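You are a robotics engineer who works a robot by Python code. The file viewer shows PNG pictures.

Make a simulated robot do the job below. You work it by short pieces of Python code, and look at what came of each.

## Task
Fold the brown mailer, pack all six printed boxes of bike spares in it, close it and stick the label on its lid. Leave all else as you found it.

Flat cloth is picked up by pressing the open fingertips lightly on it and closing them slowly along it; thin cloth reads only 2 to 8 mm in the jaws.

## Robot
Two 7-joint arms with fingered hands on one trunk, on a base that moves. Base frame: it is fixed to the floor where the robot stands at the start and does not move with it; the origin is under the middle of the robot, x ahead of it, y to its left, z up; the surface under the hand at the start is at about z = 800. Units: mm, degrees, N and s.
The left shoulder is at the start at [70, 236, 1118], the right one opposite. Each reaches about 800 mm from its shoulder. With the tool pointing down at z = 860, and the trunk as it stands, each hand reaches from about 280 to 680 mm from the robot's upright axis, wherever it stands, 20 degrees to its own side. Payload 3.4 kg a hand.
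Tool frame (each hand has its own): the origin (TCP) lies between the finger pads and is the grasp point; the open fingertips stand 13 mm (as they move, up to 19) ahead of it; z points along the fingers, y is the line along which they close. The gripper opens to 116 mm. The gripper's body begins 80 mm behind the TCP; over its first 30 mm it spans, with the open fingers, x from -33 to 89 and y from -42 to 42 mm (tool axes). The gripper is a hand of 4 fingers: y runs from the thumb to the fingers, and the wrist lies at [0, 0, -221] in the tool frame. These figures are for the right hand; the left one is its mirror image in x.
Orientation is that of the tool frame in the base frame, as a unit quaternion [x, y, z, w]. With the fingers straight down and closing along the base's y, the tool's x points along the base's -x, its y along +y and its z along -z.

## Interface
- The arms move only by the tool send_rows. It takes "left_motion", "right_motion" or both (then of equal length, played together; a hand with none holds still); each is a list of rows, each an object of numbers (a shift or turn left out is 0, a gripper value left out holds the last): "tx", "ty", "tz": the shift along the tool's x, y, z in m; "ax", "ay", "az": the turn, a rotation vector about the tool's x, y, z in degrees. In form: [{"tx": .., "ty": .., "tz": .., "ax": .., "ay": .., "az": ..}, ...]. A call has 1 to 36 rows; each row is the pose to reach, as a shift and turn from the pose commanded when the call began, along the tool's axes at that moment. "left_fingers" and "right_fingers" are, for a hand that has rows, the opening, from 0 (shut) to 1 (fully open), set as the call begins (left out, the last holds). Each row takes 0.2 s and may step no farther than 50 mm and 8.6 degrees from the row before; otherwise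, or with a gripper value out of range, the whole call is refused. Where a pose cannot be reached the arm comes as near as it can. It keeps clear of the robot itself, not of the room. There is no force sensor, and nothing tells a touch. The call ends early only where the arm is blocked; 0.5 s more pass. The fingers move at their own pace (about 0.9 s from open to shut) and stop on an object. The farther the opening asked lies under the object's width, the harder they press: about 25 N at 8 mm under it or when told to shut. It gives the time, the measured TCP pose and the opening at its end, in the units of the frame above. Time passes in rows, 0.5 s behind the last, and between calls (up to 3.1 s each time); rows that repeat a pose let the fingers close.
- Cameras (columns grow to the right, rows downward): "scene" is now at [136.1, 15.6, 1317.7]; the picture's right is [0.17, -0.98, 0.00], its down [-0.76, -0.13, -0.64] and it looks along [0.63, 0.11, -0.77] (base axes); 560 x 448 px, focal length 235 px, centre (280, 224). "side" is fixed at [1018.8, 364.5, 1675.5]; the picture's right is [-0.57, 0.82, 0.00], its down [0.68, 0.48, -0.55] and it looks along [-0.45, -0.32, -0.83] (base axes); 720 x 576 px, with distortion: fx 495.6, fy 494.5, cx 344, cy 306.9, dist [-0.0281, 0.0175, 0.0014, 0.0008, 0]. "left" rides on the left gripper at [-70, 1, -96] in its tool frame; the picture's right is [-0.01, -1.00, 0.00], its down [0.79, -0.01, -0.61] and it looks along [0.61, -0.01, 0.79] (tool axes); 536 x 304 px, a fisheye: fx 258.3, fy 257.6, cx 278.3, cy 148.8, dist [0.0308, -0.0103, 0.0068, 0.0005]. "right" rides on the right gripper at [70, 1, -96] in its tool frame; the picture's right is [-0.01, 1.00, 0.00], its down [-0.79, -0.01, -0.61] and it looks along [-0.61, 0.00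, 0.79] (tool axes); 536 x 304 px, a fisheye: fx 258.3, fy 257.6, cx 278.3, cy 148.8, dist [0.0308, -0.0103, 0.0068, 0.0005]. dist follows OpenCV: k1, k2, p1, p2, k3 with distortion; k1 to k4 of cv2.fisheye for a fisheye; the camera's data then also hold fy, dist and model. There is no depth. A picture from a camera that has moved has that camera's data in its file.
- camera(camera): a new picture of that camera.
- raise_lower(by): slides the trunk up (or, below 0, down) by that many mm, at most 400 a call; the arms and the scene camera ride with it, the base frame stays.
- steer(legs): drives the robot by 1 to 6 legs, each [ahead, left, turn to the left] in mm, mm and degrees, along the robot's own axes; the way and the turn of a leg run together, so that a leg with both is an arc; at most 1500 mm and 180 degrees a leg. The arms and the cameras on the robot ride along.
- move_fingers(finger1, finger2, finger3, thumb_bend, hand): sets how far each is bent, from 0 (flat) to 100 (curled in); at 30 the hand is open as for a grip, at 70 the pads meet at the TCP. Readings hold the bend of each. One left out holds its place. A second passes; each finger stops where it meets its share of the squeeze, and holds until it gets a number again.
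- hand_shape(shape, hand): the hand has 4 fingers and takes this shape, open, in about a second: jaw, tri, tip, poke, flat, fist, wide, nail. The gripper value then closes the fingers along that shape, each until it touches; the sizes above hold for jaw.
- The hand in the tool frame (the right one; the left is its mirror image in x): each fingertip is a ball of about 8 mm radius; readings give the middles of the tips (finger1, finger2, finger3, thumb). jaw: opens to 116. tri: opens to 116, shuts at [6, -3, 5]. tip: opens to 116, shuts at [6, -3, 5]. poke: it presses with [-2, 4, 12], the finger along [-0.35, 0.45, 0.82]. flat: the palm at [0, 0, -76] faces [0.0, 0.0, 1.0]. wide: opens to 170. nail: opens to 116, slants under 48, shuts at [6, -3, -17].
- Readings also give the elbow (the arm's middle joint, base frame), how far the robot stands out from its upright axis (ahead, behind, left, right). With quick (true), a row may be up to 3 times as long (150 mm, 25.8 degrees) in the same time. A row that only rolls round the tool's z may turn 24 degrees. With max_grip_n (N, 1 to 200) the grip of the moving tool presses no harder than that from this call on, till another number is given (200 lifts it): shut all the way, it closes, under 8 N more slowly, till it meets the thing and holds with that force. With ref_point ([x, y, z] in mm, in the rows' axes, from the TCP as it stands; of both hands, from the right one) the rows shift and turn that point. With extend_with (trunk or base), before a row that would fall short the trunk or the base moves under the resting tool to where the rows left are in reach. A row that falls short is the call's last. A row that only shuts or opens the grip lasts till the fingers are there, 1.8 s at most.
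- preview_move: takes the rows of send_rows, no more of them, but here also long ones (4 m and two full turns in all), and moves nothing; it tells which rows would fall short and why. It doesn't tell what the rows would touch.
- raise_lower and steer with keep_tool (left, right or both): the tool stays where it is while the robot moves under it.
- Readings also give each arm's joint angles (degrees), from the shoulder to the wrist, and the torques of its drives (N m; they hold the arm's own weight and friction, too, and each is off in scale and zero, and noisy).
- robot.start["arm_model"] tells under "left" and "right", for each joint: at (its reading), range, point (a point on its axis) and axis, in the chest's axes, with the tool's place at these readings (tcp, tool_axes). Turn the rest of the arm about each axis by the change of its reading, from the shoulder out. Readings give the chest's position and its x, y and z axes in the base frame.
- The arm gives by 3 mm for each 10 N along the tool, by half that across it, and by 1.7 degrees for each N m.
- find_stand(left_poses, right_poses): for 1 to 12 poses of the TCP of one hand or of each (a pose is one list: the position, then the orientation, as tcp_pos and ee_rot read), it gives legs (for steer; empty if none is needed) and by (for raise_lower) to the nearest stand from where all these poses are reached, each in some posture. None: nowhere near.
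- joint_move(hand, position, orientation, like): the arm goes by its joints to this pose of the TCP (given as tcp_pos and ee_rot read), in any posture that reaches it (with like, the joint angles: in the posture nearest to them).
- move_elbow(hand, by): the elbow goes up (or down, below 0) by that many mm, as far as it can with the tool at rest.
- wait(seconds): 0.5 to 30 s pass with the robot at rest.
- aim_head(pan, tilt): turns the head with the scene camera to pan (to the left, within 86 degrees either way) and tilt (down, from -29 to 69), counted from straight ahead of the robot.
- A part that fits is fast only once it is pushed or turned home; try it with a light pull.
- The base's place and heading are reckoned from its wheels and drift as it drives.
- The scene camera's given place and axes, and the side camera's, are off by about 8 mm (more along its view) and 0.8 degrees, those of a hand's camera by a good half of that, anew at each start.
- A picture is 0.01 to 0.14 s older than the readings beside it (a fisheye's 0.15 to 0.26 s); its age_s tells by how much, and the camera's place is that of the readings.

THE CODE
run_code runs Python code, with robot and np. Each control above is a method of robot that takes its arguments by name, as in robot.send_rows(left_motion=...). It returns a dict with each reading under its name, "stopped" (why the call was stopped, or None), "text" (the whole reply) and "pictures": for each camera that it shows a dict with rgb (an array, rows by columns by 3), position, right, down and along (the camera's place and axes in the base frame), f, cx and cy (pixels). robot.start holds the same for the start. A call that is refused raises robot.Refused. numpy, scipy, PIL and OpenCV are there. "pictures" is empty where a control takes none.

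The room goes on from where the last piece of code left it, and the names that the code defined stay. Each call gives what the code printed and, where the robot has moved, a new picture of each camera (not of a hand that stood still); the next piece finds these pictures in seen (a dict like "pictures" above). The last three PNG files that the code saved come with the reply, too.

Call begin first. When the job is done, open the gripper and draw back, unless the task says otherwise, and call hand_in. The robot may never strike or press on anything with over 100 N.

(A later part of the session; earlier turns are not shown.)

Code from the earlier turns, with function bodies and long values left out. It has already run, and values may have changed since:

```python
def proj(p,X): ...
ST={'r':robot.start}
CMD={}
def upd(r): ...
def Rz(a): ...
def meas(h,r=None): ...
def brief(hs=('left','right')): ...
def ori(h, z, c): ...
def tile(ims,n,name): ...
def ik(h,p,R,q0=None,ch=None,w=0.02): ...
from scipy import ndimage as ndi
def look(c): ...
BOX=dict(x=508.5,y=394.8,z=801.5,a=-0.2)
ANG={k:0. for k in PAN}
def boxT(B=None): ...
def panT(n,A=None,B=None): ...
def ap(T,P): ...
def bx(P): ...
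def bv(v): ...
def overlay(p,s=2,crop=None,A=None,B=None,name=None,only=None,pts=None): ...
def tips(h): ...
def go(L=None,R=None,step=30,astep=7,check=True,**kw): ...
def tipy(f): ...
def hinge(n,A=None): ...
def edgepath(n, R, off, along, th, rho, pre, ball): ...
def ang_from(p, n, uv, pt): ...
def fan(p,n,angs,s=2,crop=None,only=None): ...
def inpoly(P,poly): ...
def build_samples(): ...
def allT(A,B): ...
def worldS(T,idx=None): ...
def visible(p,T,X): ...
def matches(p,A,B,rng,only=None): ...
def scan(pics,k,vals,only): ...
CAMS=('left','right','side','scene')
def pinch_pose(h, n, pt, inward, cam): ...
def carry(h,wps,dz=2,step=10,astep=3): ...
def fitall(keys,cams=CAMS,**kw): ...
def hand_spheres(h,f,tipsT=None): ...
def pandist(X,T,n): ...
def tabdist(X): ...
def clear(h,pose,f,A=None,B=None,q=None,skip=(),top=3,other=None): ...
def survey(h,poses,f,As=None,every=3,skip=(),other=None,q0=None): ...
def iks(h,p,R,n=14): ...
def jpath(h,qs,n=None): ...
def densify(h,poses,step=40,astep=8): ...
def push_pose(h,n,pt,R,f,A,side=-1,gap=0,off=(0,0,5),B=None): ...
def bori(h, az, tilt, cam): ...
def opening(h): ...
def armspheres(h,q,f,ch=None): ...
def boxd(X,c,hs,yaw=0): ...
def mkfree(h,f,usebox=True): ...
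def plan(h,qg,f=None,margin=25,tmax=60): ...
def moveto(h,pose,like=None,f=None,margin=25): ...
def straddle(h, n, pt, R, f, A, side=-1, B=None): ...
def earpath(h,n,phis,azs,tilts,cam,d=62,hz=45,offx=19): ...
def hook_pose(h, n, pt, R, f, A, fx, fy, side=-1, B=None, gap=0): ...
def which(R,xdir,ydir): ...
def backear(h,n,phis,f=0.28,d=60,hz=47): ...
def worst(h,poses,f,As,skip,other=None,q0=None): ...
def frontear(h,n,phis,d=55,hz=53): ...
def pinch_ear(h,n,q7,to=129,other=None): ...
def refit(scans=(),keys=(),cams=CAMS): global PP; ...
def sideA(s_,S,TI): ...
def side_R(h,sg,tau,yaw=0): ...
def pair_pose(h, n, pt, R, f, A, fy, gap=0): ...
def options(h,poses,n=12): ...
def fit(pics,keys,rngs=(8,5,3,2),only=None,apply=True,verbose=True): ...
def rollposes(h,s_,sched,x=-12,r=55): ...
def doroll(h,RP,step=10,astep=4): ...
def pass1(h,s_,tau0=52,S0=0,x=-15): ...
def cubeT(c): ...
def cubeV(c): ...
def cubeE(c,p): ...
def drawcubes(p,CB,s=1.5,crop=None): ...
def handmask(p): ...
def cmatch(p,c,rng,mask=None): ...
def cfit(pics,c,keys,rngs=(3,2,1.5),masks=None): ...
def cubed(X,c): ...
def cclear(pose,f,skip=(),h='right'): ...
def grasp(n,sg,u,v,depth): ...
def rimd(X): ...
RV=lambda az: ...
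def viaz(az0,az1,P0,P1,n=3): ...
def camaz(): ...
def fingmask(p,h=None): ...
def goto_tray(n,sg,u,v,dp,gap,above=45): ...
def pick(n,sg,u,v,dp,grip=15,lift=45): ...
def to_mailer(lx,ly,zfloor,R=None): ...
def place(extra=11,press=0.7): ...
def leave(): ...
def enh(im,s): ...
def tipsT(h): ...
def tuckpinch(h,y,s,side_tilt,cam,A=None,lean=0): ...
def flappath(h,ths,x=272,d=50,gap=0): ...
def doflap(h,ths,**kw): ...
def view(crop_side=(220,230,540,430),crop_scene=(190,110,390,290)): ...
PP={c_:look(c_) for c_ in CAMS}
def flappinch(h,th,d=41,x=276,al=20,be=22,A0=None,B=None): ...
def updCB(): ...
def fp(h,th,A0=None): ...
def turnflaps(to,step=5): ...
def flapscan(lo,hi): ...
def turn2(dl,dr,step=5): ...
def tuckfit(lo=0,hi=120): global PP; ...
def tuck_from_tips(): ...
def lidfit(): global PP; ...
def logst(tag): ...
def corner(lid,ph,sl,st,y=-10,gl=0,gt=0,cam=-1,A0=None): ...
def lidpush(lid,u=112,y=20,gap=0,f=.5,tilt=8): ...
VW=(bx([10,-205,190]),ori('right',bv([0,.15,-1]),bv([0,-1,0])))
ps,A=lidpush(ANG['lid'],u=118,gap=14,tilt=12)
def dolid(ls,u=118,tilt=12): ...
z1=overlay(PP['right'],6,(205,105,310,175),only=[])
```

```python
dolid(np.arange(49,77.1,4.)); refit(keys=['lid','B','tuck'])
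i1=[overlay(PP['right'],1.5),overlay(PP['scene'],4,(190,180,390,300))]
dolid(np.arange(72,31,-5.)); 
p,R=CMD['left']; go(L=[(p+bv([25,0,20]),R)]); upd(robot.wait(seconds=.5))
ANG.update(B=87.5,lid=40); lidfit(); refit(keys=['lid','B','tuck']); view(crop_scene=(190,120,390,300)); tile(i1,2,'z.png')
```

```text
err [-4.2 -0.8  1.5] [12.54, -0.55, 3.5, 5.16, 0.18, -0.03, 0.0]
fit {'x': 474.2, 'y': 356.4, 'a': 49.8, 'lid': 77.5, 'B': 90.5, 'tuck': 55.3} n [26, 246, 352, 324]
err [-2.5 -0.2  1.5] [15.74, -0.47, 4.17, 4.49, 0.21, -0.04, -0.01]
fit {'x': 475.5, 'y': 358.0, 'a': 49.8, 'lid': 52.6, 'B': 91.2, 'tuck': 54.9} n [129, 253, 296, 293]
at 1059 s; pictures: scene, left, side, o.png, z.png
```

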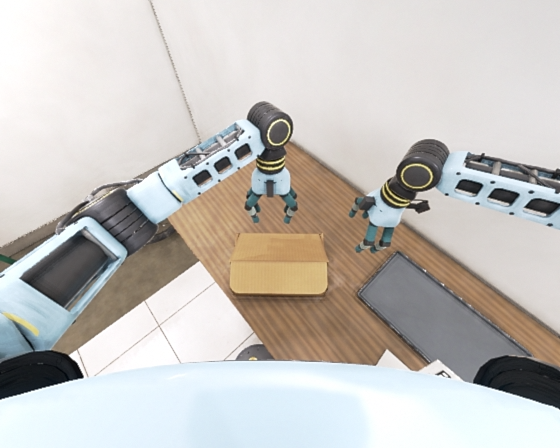

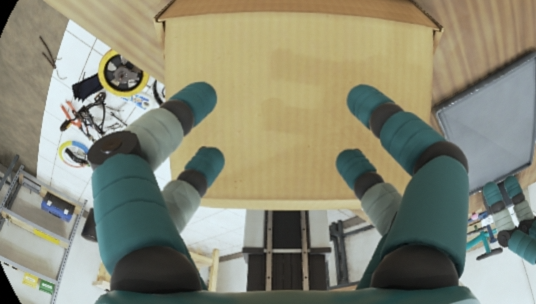

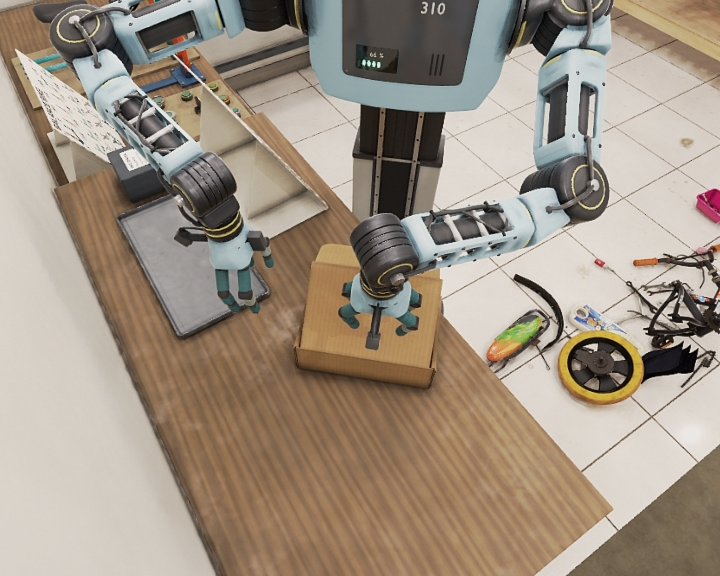

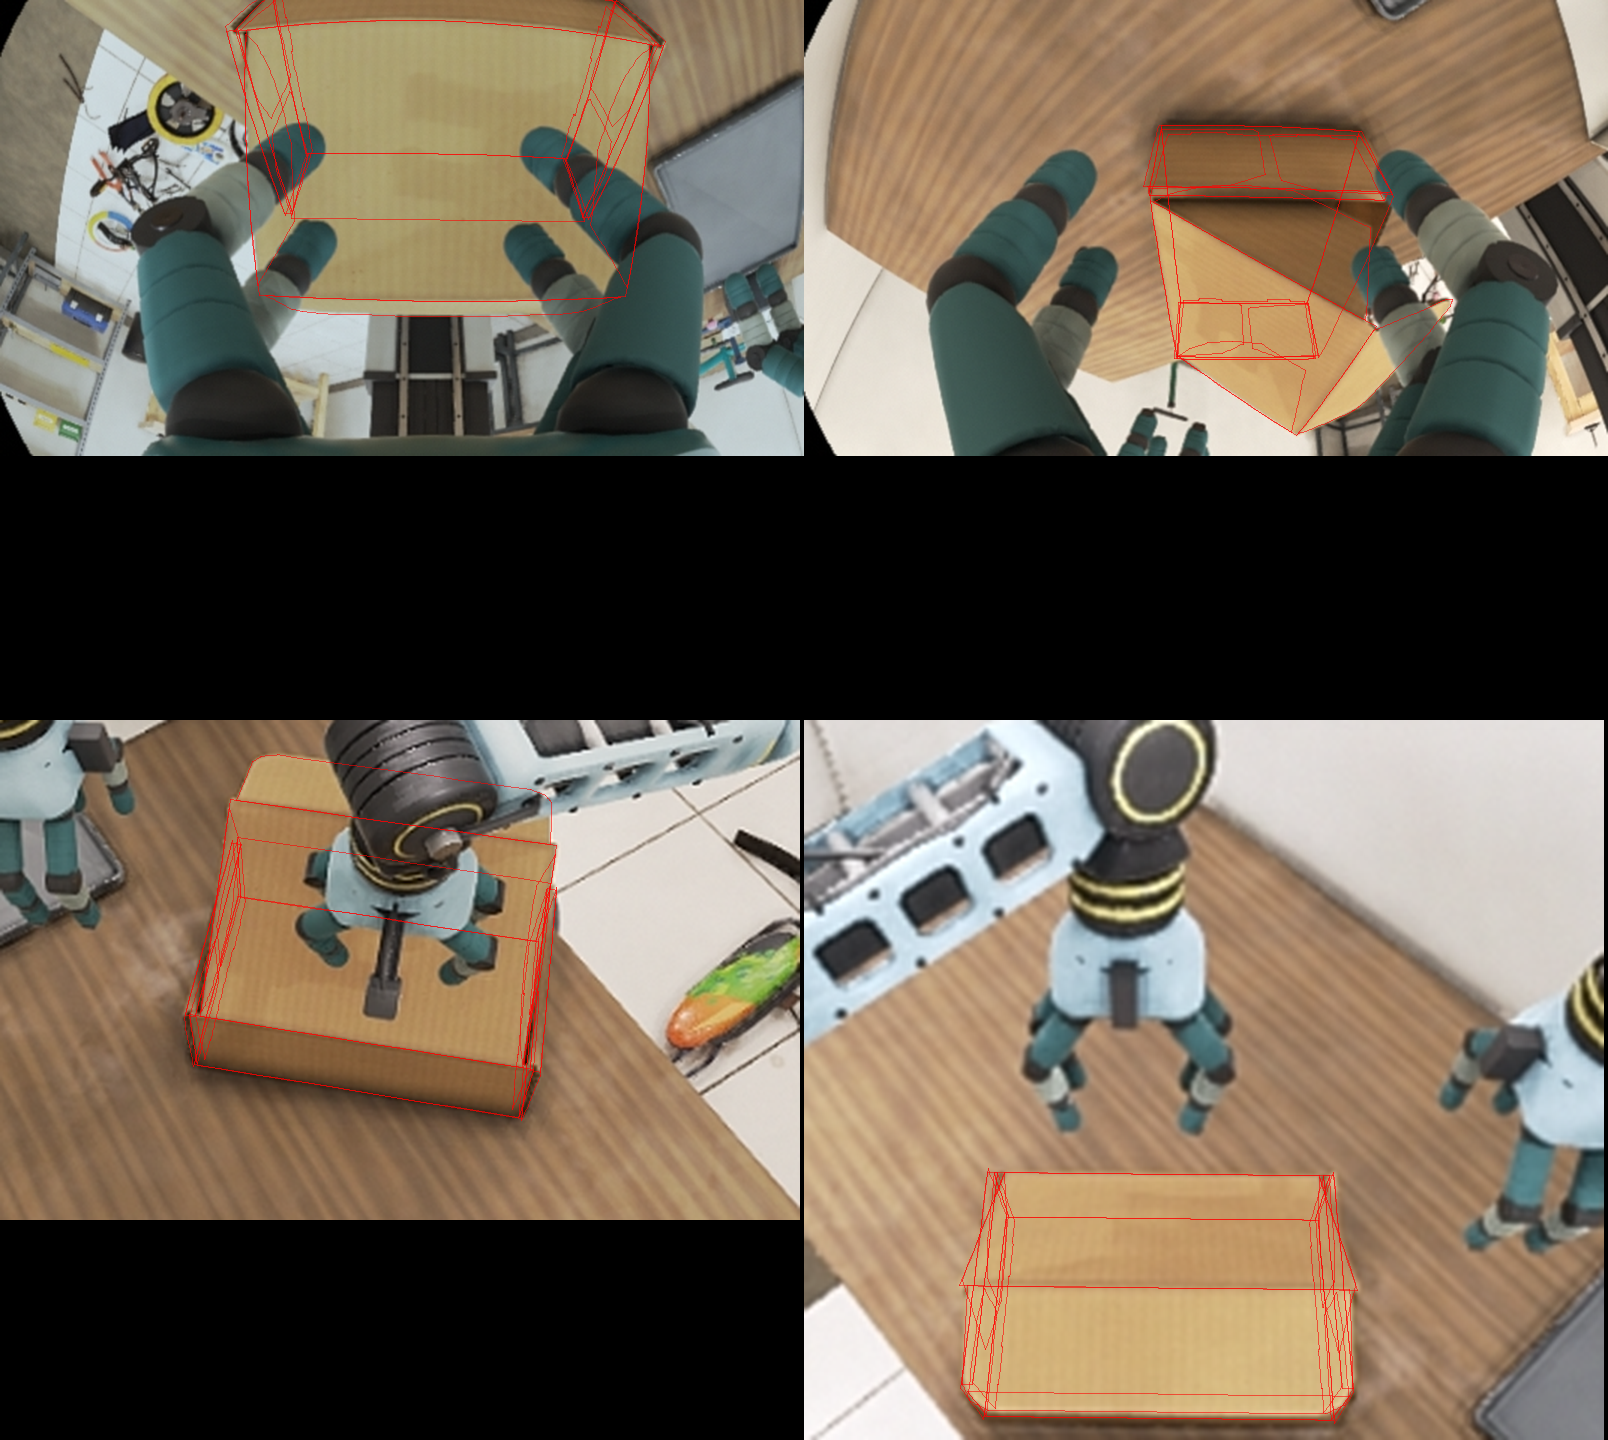

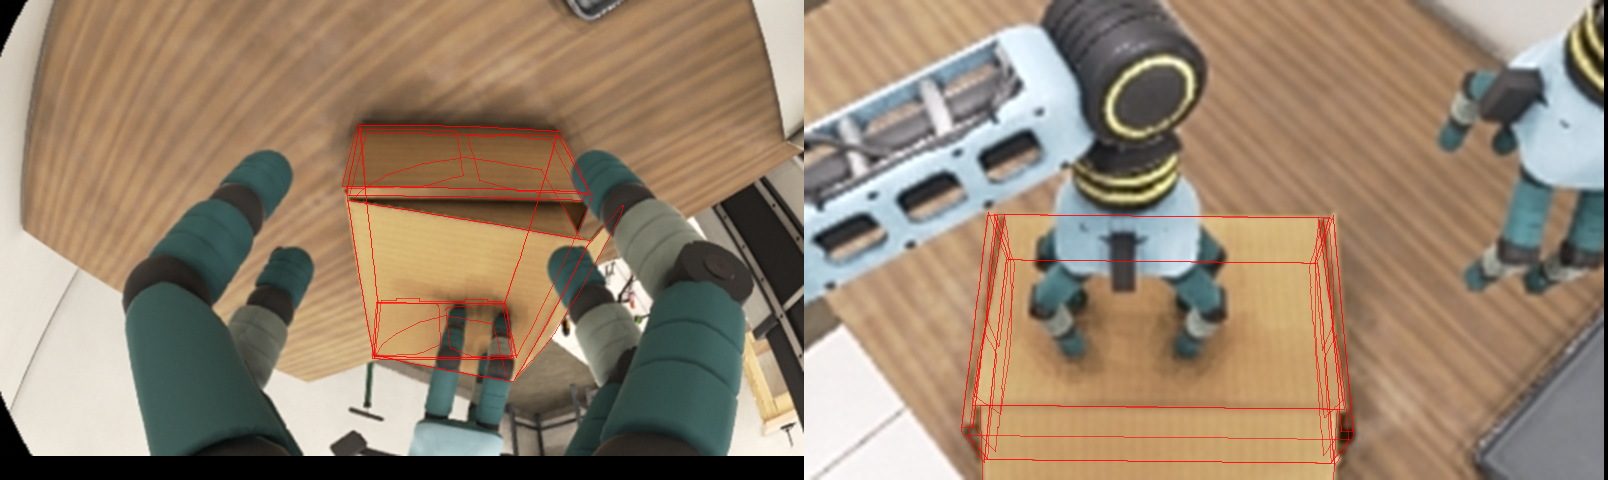

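```python
RB=ori('left',bv([-.12,-.12,-1]),bv([1,0,0]))
BS=push_pose('left','B',(81+56,8),RB,.6,ANG,side=-1,gap=1.5,off=(19,0,5))
print(ap(np.linalg.inv(boxT()),BS[0]),clear('left',BS,.6),ik('left',*BS))
go(L=[(BS[0]+bv([14,0,70]),RB),(BS[0]+bv([10,0,0]),RB)],lf=.6); upd(robot.wait(seconds=.5))
e=meas('left')[0]-CMD['left'][0]; go(L=[(BS[0]-e,RB)],step=5)
ps,f,A=corner(ANG['lid'],ANG['tuck'],44,42,y=-5,gl=4,gt=4); print(f,clear('right',ps,f,other=(BS,.6)))
pre=(ps[0]-ps[1].apply([0,0,45]),ps[1])
moveto('right',pre,like=[64,13,-75,82,85,-104,-113],f=f)
upd(robot.wait(seconds=.5)); refit(keys=['lid','B','tuck','F']); view(crop_scene=(190,140,390,320)); brief()
print(ap(np.linalg.inv(boxT()),tips('left')).round(1))
```

```text
[110.22   8.32  58.91] [(2, 'B', 'tip'), (3, 'lid', 'dist'), (41, 'table', 'tip')] (array([ 51.77,   2.92, -66.5 ,  50.4 ,  57.93, -80.38, 130.65]), np.float64(0.010316153655879668), np.float64(0.002790637982667625))
0.6233494668512094 [(4, 'lid', 'tip'), (4, 'tuck', 'tip'), (67, 'hand', 'dist')]
fit {'x': 476.4, 'y': 358.8, 'a': 49.8, 'lid': 49.6, 'B': 93.6, 'tuck': 54.8, 'F': 90.7} n [51, 70, 254, 245]
l p [538.1 447.8 859.5] err [-1.9 -2.1  0.3] rerr 0.4 open 68.3 q [ 51.   3. -66.  52.  57. -81. 131.] elb [ 244.  428. 1148.]
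r p [ 451.1  322.7 1018. ] err [-1.5 -0.3  2.7] rerr 0.2 open 71.1 q [ 79.  20. -93. 106.  88. -87. -93.] elb [ 673.  118. 1262.]
t 1067.1 base [229.5  61.4  50.2] chestz 1311.4
[[126.3  52.6  46.7]
 [ 88.6  52.6  50.2]
 [ 87.9 -31.7  61.5]
 [124.7 -32.8  57.7]]
at 1067 s; pictures: scene, right, left, side, o.png
```

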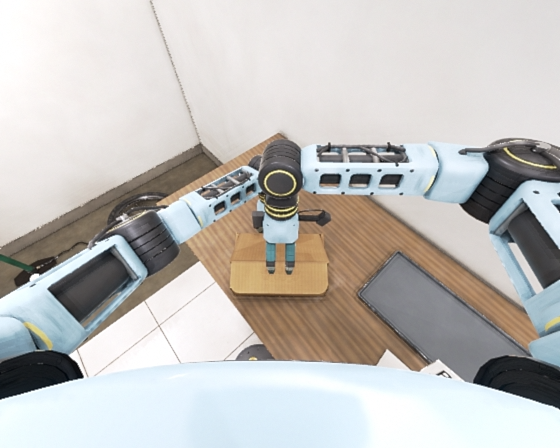

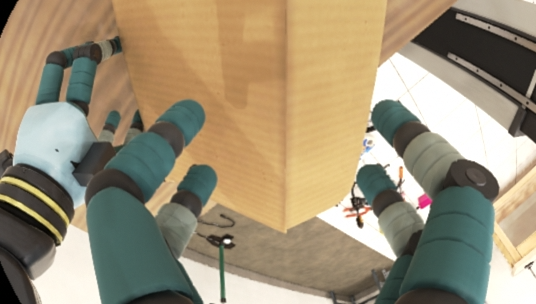

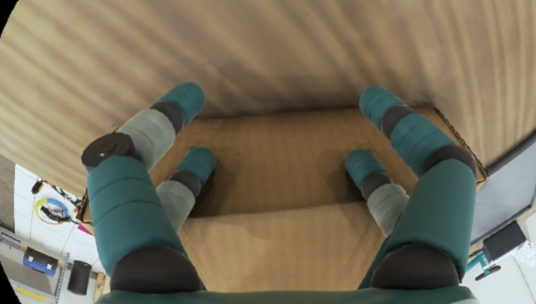

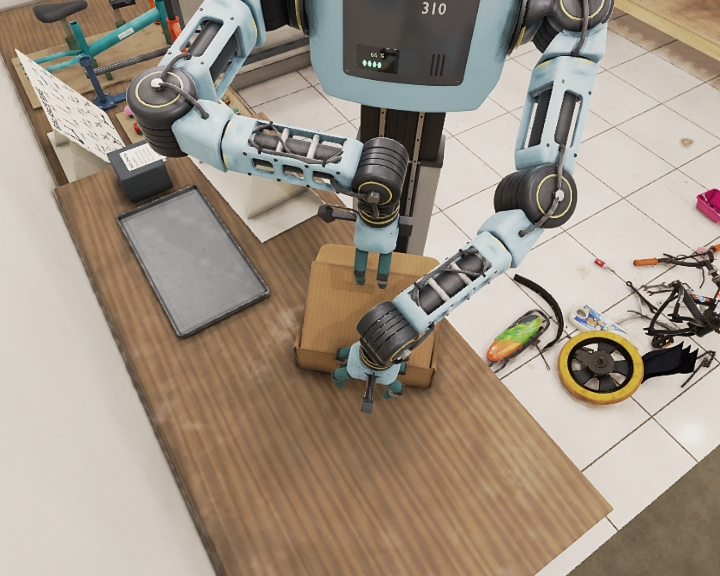

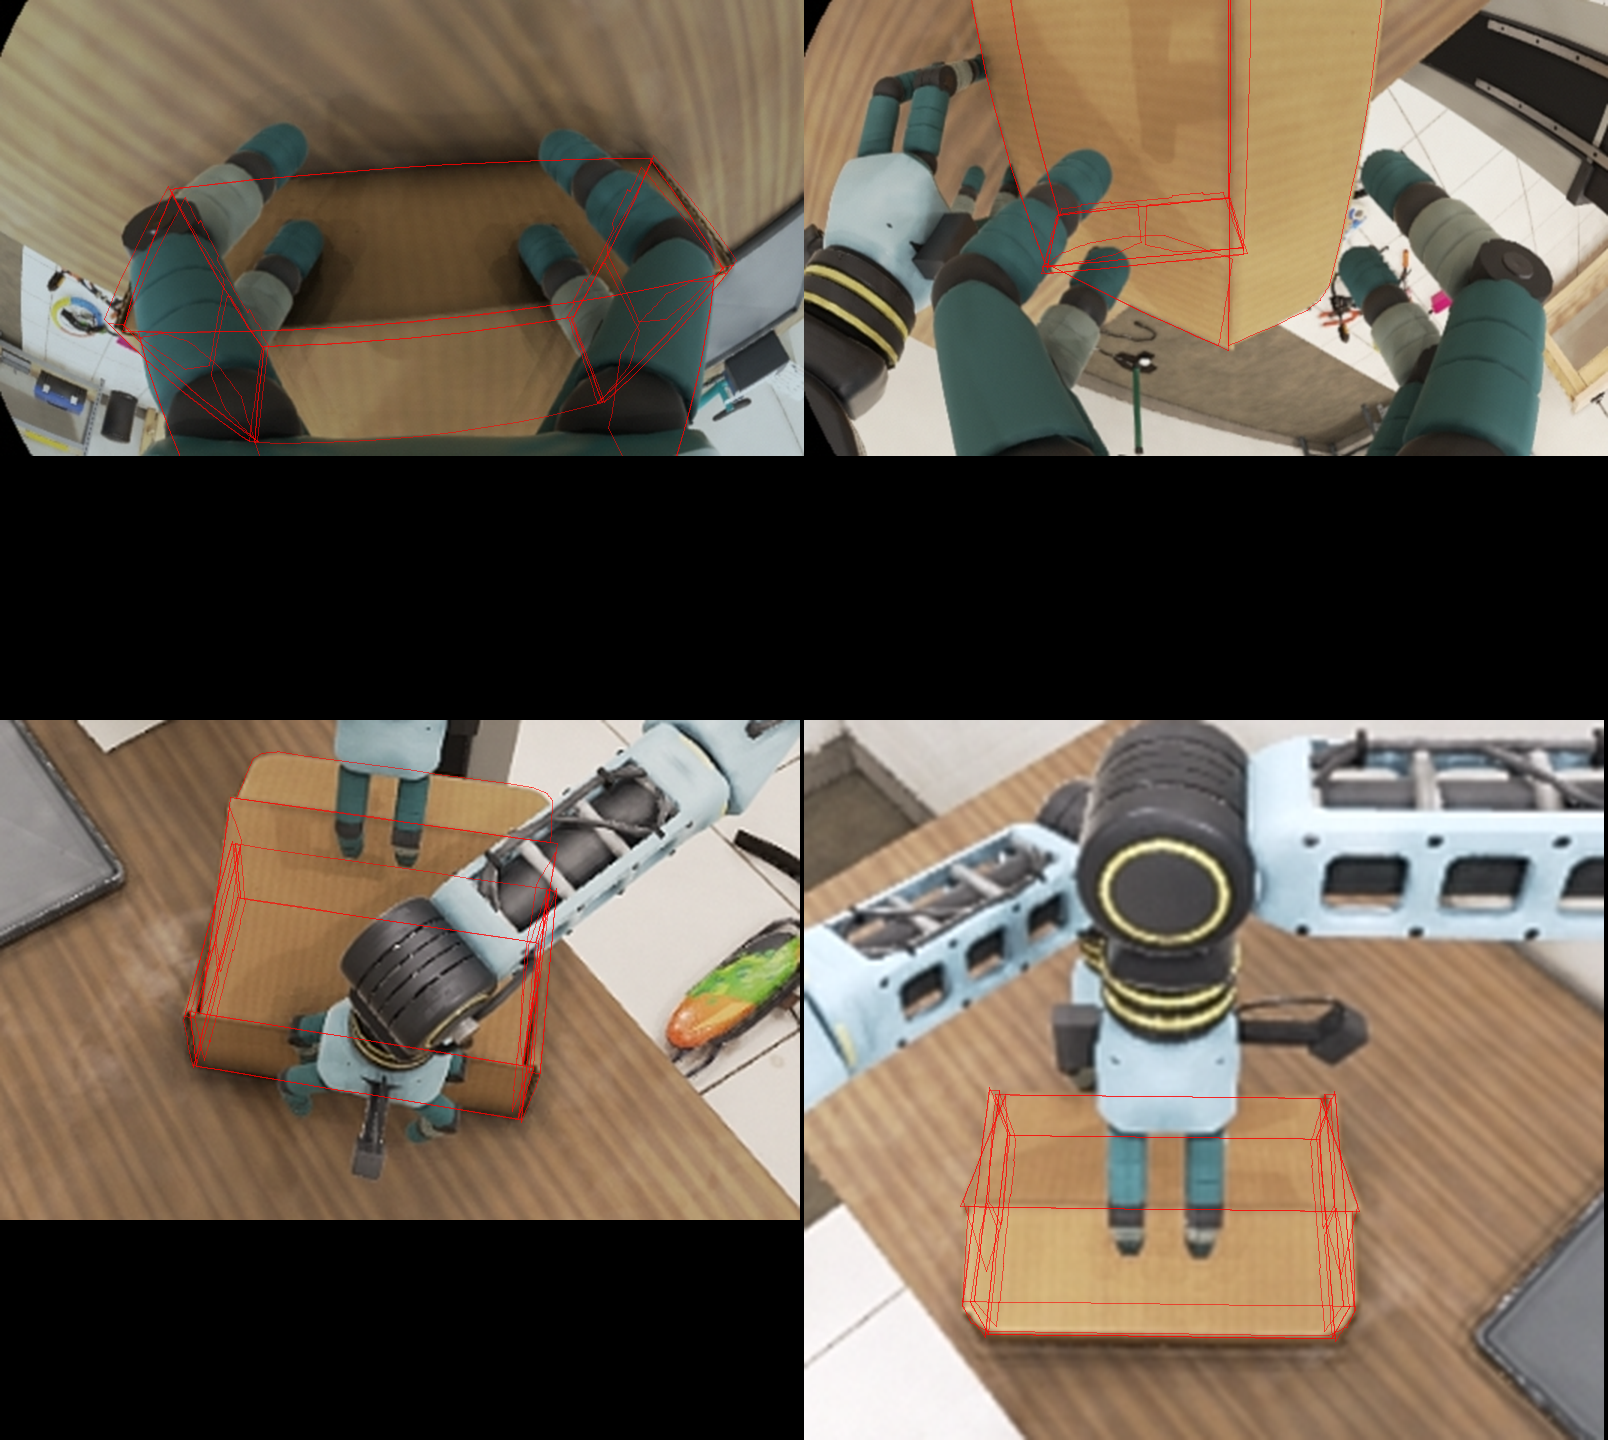

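```python
BOX.update(x=475.7,y=358.2,a=49.8); ANG.update(B=91.3,lid=52.3,tuck=55,F=87)
ER=(meas('right')[0]-CMD['right'][0])*.5
def docorner(steps,sl=44,st=42,y=-5):
    for l,ph in steps:
        ps,f,A=corner(l,ph,sl,st,y=y); go(R=[(ps[0]-ER,ps[1])],rf=f,step=5,astep=3,max_grip_n=200); ANG.update(lid=l,tuck=ph)
    upd(robot.wait(seconds=.5))
    print('f',round(f,2),round(opening('right'),2),'errR',Rz(-BOX['a']).apply(meas('right')[0]-ps[0]).round(1),'errL',Rz(-BOX['a']).apply(meas('left')[0]-CMD['left'][0]).round(1))
def state():
    T=np.linalg.inv(boxT()); print('crease',ap(T@panT('tuck'),[319,0,0]).round(1),'tip',ap(T@panT('tuck'),[389.5,0,0]).round(1),'fingers',ap(T,tips('right'))[:,[0,2]].round(0).tolist())
ps,f,A=corner(52.3,55,44,42,y=-5,gl=4,gt=4); go(R=[(ps[0]-ER,ps[1])],step=12)
docorner([(52.3,58),(52.3,67),(52.3,76),(52.3,85)])
refit(keys=['lid','tuck']); state(); view(crop_scene=(190,140,390,320))
```

```text
f 0.51 0.52 errR [-1.6 -0.5 -0.4] errL [-2.8  0.2  0.5]
fit {'x': 477.1, 'y': 358.9, 'a': 49.9, 'lid': 56.7, 'tuck': 71.4} n [73, 80, 253, 264]
crease [-56.  -0. 163.] tip [-110.5   -0.   118.3] fingers [[-88.0, 147.0], [-88.0, 147.0], [-13.0, 153.0], [-11.0, 154.0]]
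at 1073 s; pictures: scene, right, side, o.png
```

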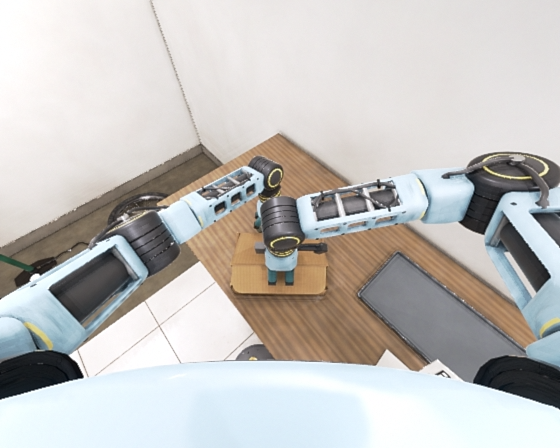

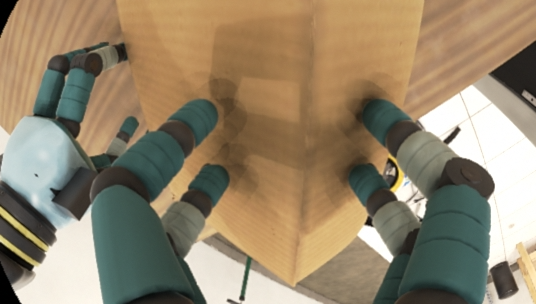

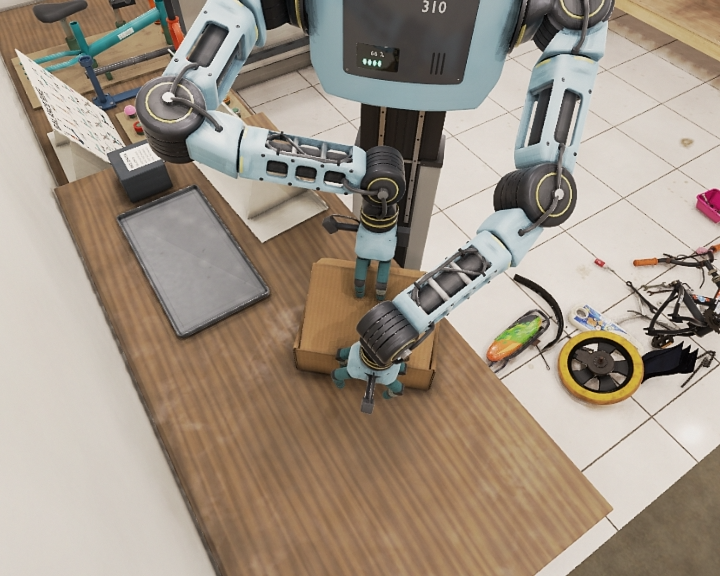

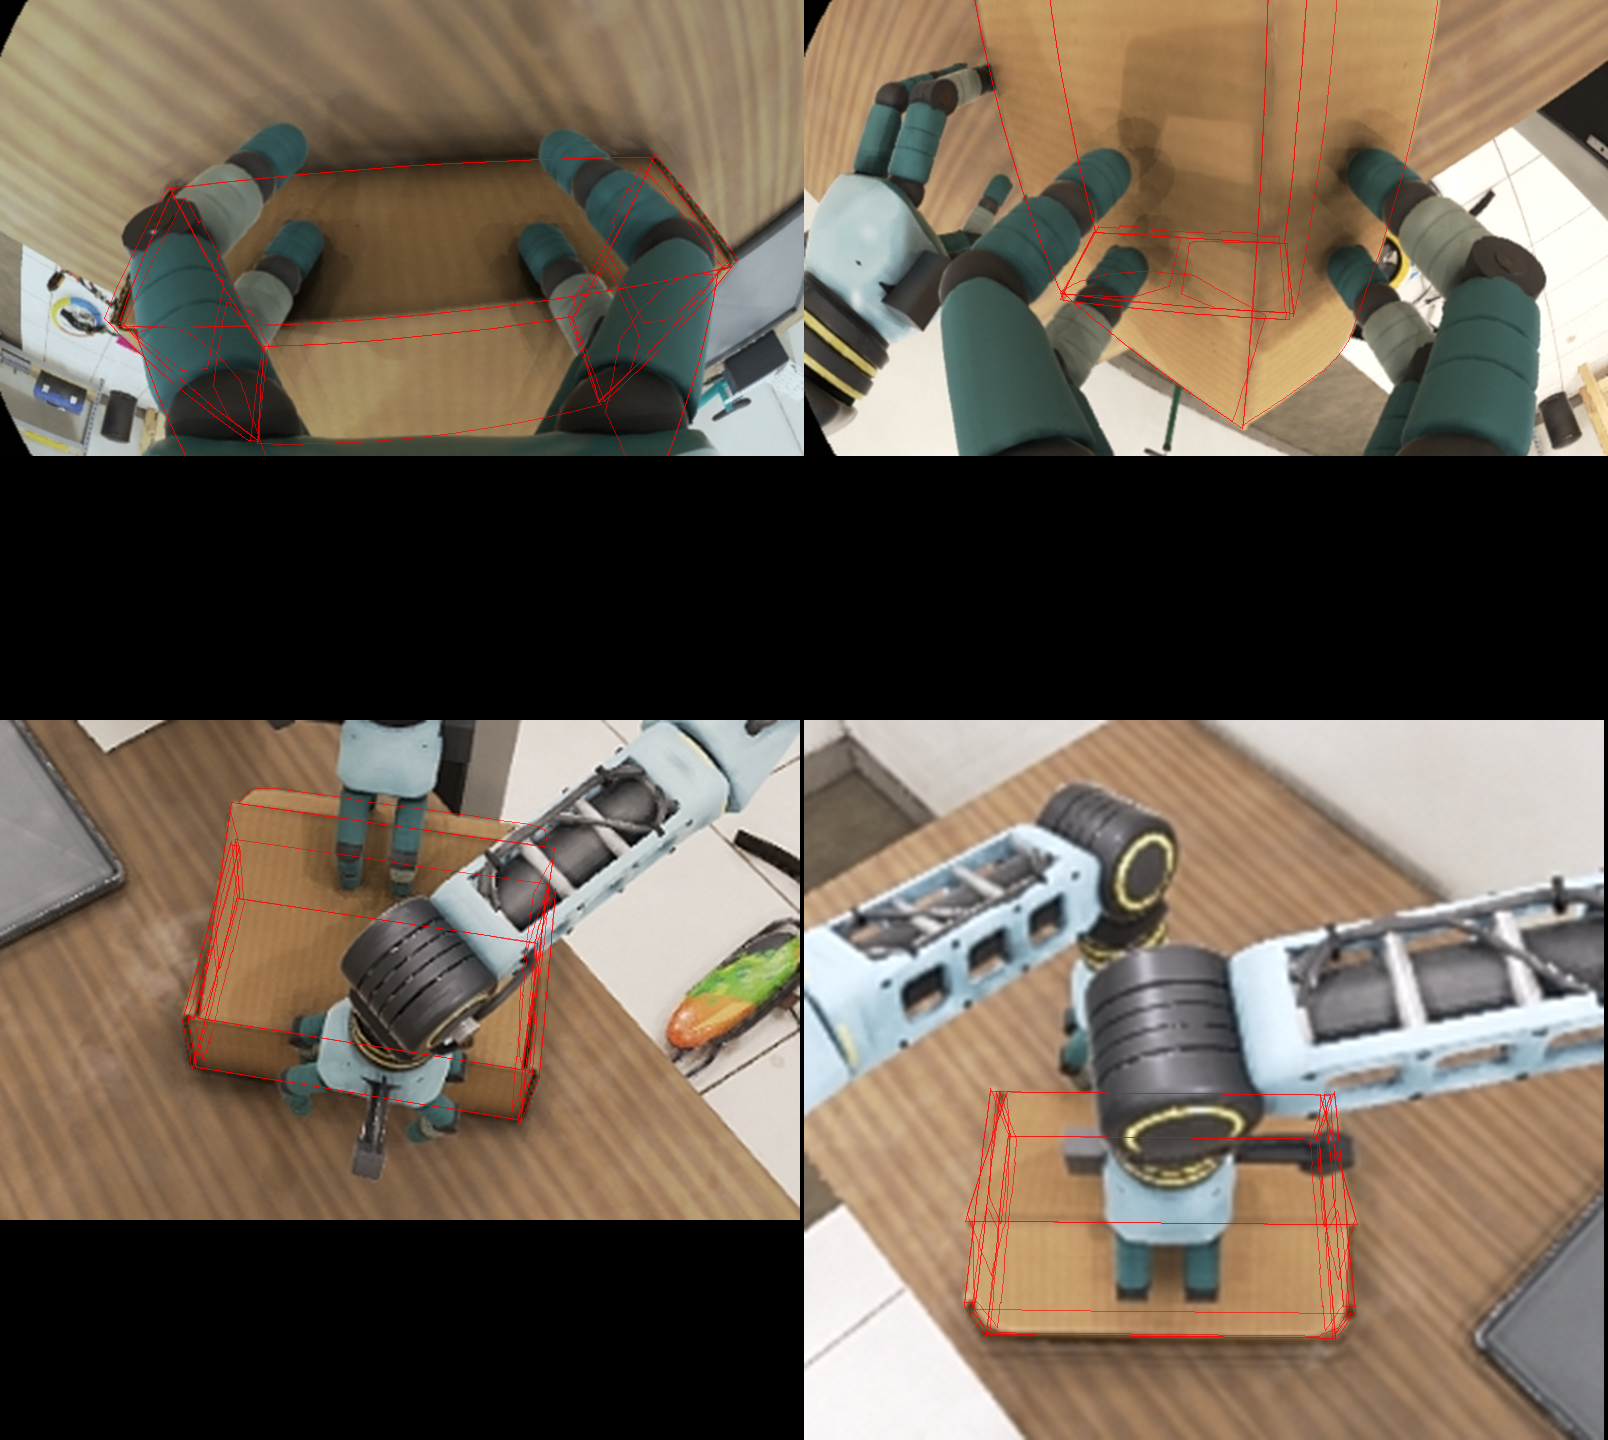

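```python
def corner2(lid,ph,st,gl=1.5,y=-5,sp=None,gt=0):
    A=dict(ANG); A.update(lid=lid,tuck=ph); sp=sp or 2*tipy(FC)
    b=ap(panT('tuck',A),[319+st,y,-(8.5+gt)]); T=panT('lid',A); bl=ap(np.linalg.inv(T),b)
    dz=-(9+gl)-bl[2]; a=ap(T,[bl[0]-np.sqrt(sp**2-dz**2),y,-(9+gl)])
    d=(a-b)/np.linalg.norm(a-b); z=np.cross(d,bv([0,1,0])); z*=-np.sign(z[2]); R=ori('right',z,bv([0,-1,0]))
    return ((a+b)/2-z*5,R)
FC=0.51
def s_now(): return ap(np.linalg.inv(panT('tuck')),tips('right')[:2]).mean(0)-[319,0,0]
print(s_now())
def step2(l1,p1,ds=0,gl=3,n=None):
    l0,p0=ANG['lid'],ANG['tuck']; s0=s_now()[0]; n=n or int(max(abs(p1-p0)/4,abs(l1-l0)/1.5,1)+.99)
    ps=[corner2(l0+(l1-l0)*t,p0+(p1-p0)*t,s0+ds*t,gl) for t in np.linspace(0,1,n+1)]
    # keep the present offset between command and the tuck-side fingertips
    b0=ps[0][0]+ps[0][1].apply([0,SGT*tipy(FC),5]); bc=CMD['right'][0]+CMD['right'][1].apply([0,SGT*tipy(FC),5]); off=bc-b0; off-=bv([0,1,0])*(off@bv([0,1,0]))
    print('offset',Rz(-BOX['a']).apply(off).round(1))
    go(R=[(p+off,R) for p,R in ps[1:]],step=6,astep=4); ANG.update(lid=l1,tuck=p1); upd(robot.wait(seconds=.5))
SGT=1 if CMD['right'][1].apply([0,1,0])@bv([-1,0,0])>0 else -1; print(SGT)
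step2(ANG['lid']-1,90,ds=-1)
refit(keys=['lid','tuck']); state(); print(s_now()); view(crop_scene=(190,140,390,320))
```

```text
[34.8  -4.97 -8.03]
1
offset [ 4.  -0.  -1.3]
fit {'x': 477.1, 'y': 359.2, 'a': 49.8, 'lid': 54.4, 'tuck': 86.2} n [71, 41, 247, 296]
crease [-52.6   0.  168.3] tip [-96.    0.  112.8] fingers [[-78.0, 143.0], [-78.0, 142.0], [-3.0, 147.0], [-1.0, 148.0]]
[35.87 -5.2  -4.15]
at 1076 s; pictures: scene, right, side, o.png
```

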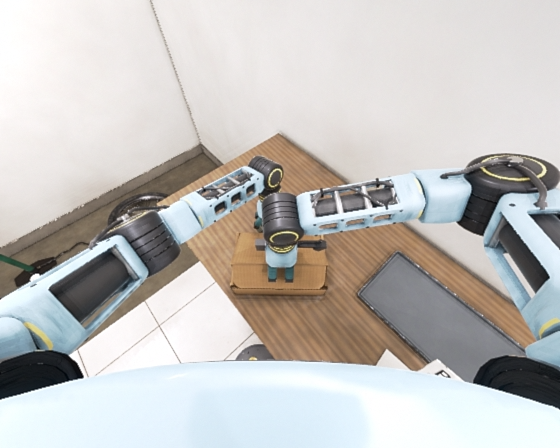

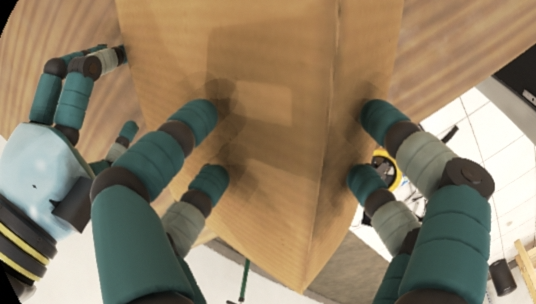

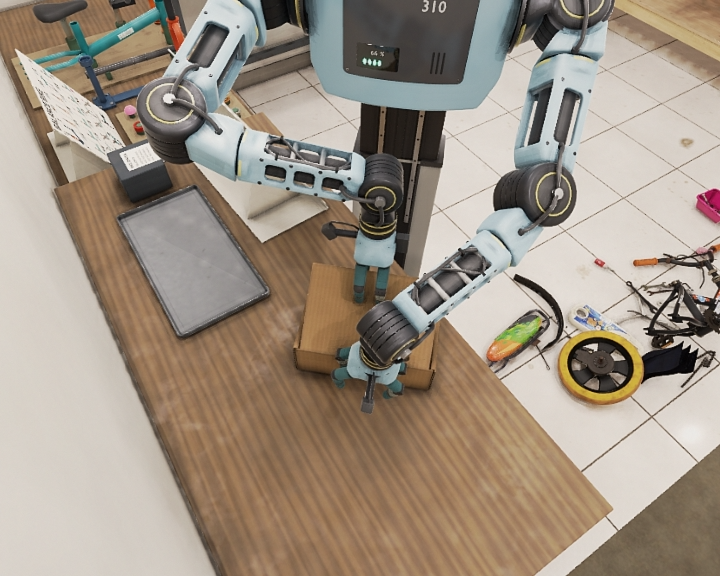

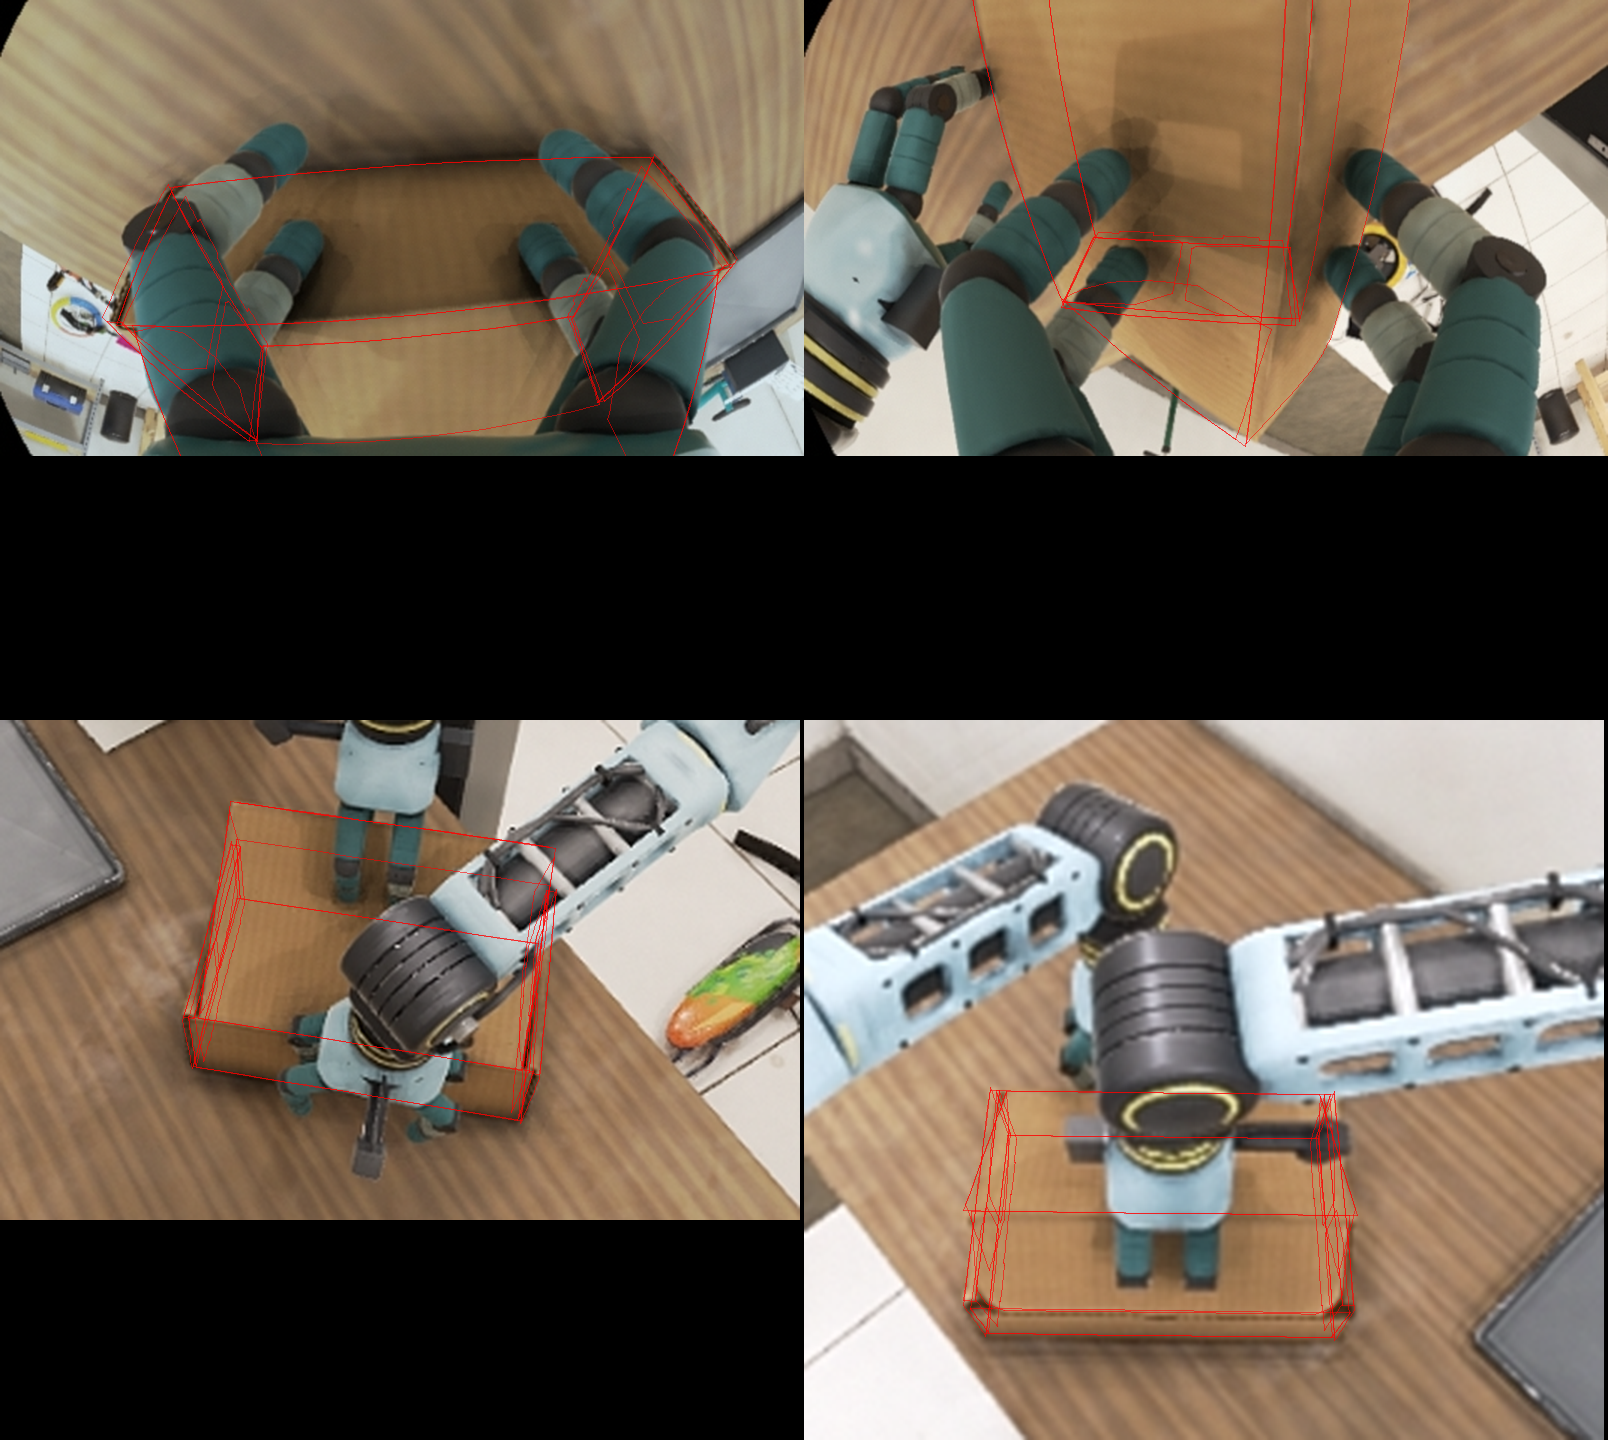

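```python
def est(new=True,Bs=(88,89.5,91,92.5)):
    global PP
    if new: PP={c_:look(c_) for c_ in CAMS}
    pics=[PP[k] for k in ('right','side','scene')]; b=tips('right')[:2].mean(0); out=[]
    for B_ in Bs:
        for l in np.arange(ANG['lid']+ANG['B']-B_-6,ANG['lid']+ANG['B']-B_+6.1,.75):
            A=dict(ANG); A.update(B=B_,lid=l,tuck=0); t=ap(np.linalg.inv(panT('tuck',A)),b)-[319,0,0]; r_=np.hypot(t[0],t[2])
            A['tuck']=np.degrees(np.arctan2(t[2],t[0])+np.arcsin(8/r_))
            out.append((sum(matches(p,A,BOX,1.3,['lid','tuck'])[3].sum() for p in pics),B_,l,A['tuck']))
    out.sort(reverse=True); print(np.round(out[:5],1).tolist()); top=np.array(out[:3]); ANG.update(B=float(top[:,1].mean()),lid=float(top[:,2].mean()),tuck=float(top[:,3].mean())); state(); print(s_now().round(1))
def view2():
    on=['lid','tuck','F']
    tile([overlay(PP['right'],2,(100,0,536,304),only=on),overlay(PP['scene'],7,(220,225,340,312),only=on),overlay(PP['right'],2,(100,0,536,304),only=[]),overlay(PP['scene'],7,(220,225,340,312),only=[])],2,'o.png')
est(False); view2()
```

```text
[[147.4, 92.5, 55.5, 93.3], [145.9, 92.5, 56.2, 92.8], [137.2, 91.0, 58.5, 88.1], [136.5, 92.5, 54.7, 93.8], [136.2, 92.5, 54.0, 94.2]]
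crease [-58.1   0.  161.2] tip [-93.2   0.  100.1] fingers [[-78.0, 143.0], [-78.0, 142.0], [-3.0, 147.0], [-1.0, 148.0]]
[26.1 -5.2 -8. ]
at 1076 s; pictures: o.png
```

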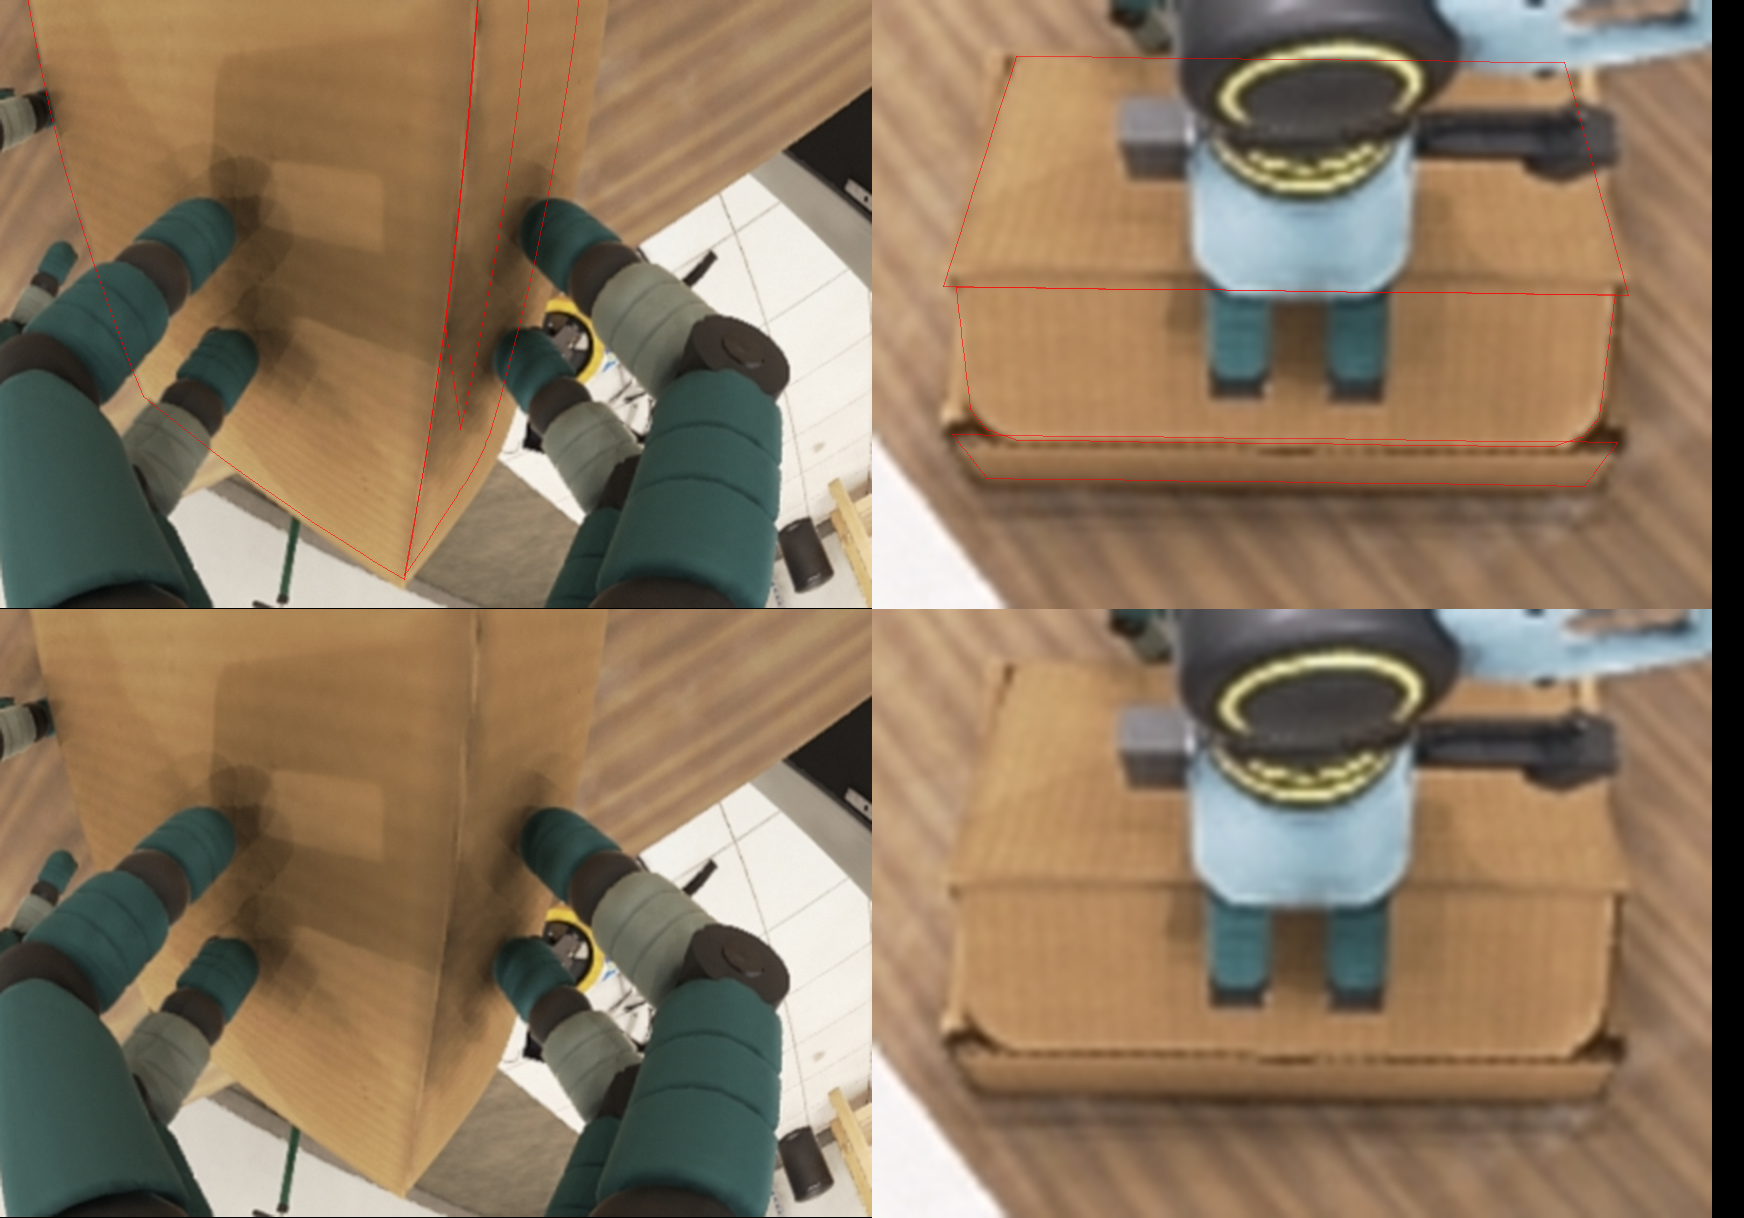

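```python
def est(new=True,dl=5,dt=12,B_=91.3):
    global PP
    if new: PP={c_:look(c_) for c_ in CAMS}
    p=PP['right']; g=ndi.gaussian_filter(p['rgb'].astype(float),(.8,.8,0)); G=np.sqrt(sum(ndi.sobel(g[...,k],0)**2+ndi.sobel(g[...,k],1)**2 for k in range(3))); G=np.minimum(G,120); G[fingmask(p)]=np.nan
    ys=np.linspace(-90,95,38); out=[]; l0=ANG['lid']+ANG['B']-B_
    tipE=np.r_[np.c_[np.full(38,389.5),ys,np.full(38,-1)],np.c_[np.linspace(325,372,8),np.full(8,113),np.full(8,-1.3)]]; lidE=np.c_[np.linspace(240,318,16),np.full(16,118.5),np.full(16,-1.3)]
    def sc(X):
        u=proj(p,X); ok=(u[:,0]>1)&(u[:,0]<534)&(u[:,1]>1)&(u[:,1]<302); v=ndi.map_coordinates(G,[u[ok,1],u[ok,0]],order=1); return np.nanmean(v) if np.isfinite(v).any() else 0
    for l in np.arange(l0-dl,l0+dl,.25):
        A=dict(ANG); A.update(B=B_,lid=l); s1=sc(ap(panT('lid',A),lidE))
        for t in np.arange(ANG['tuck']-dt,ANG['tuck']+dt,.5):
            A['tuck']=t; out.append((s1+1.5*sc(ap(panT('tuck',A),tipE)),l,t))
    out.sort(reverse=True); print(np.round(out[:4],1).tolist()); top=np.array(out[:4]); ANG.update(B=B_,lid=float(top[:,1].mean()),tuck=float(top[:,2].mean())); state(); print('ball',s_now().round(1))
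est(False); view2()
```

```text
[[203.9, 56.9, 85.4], [202.7, 56.9, 84.9], [201.1, 56.7, 85.4], [199.8, 56.9, 83.4]]
crease [-56.3  -0.  162.6] tip [-98.8  -0.  106.4] fingers [[-78.0, 143.0], [-78.0, 142.0], [-3.0, 147.0], [-1.0, 148.0]]
ball [29.  -5.2 -5.2]
at 1076 s; pictures: o.png
```

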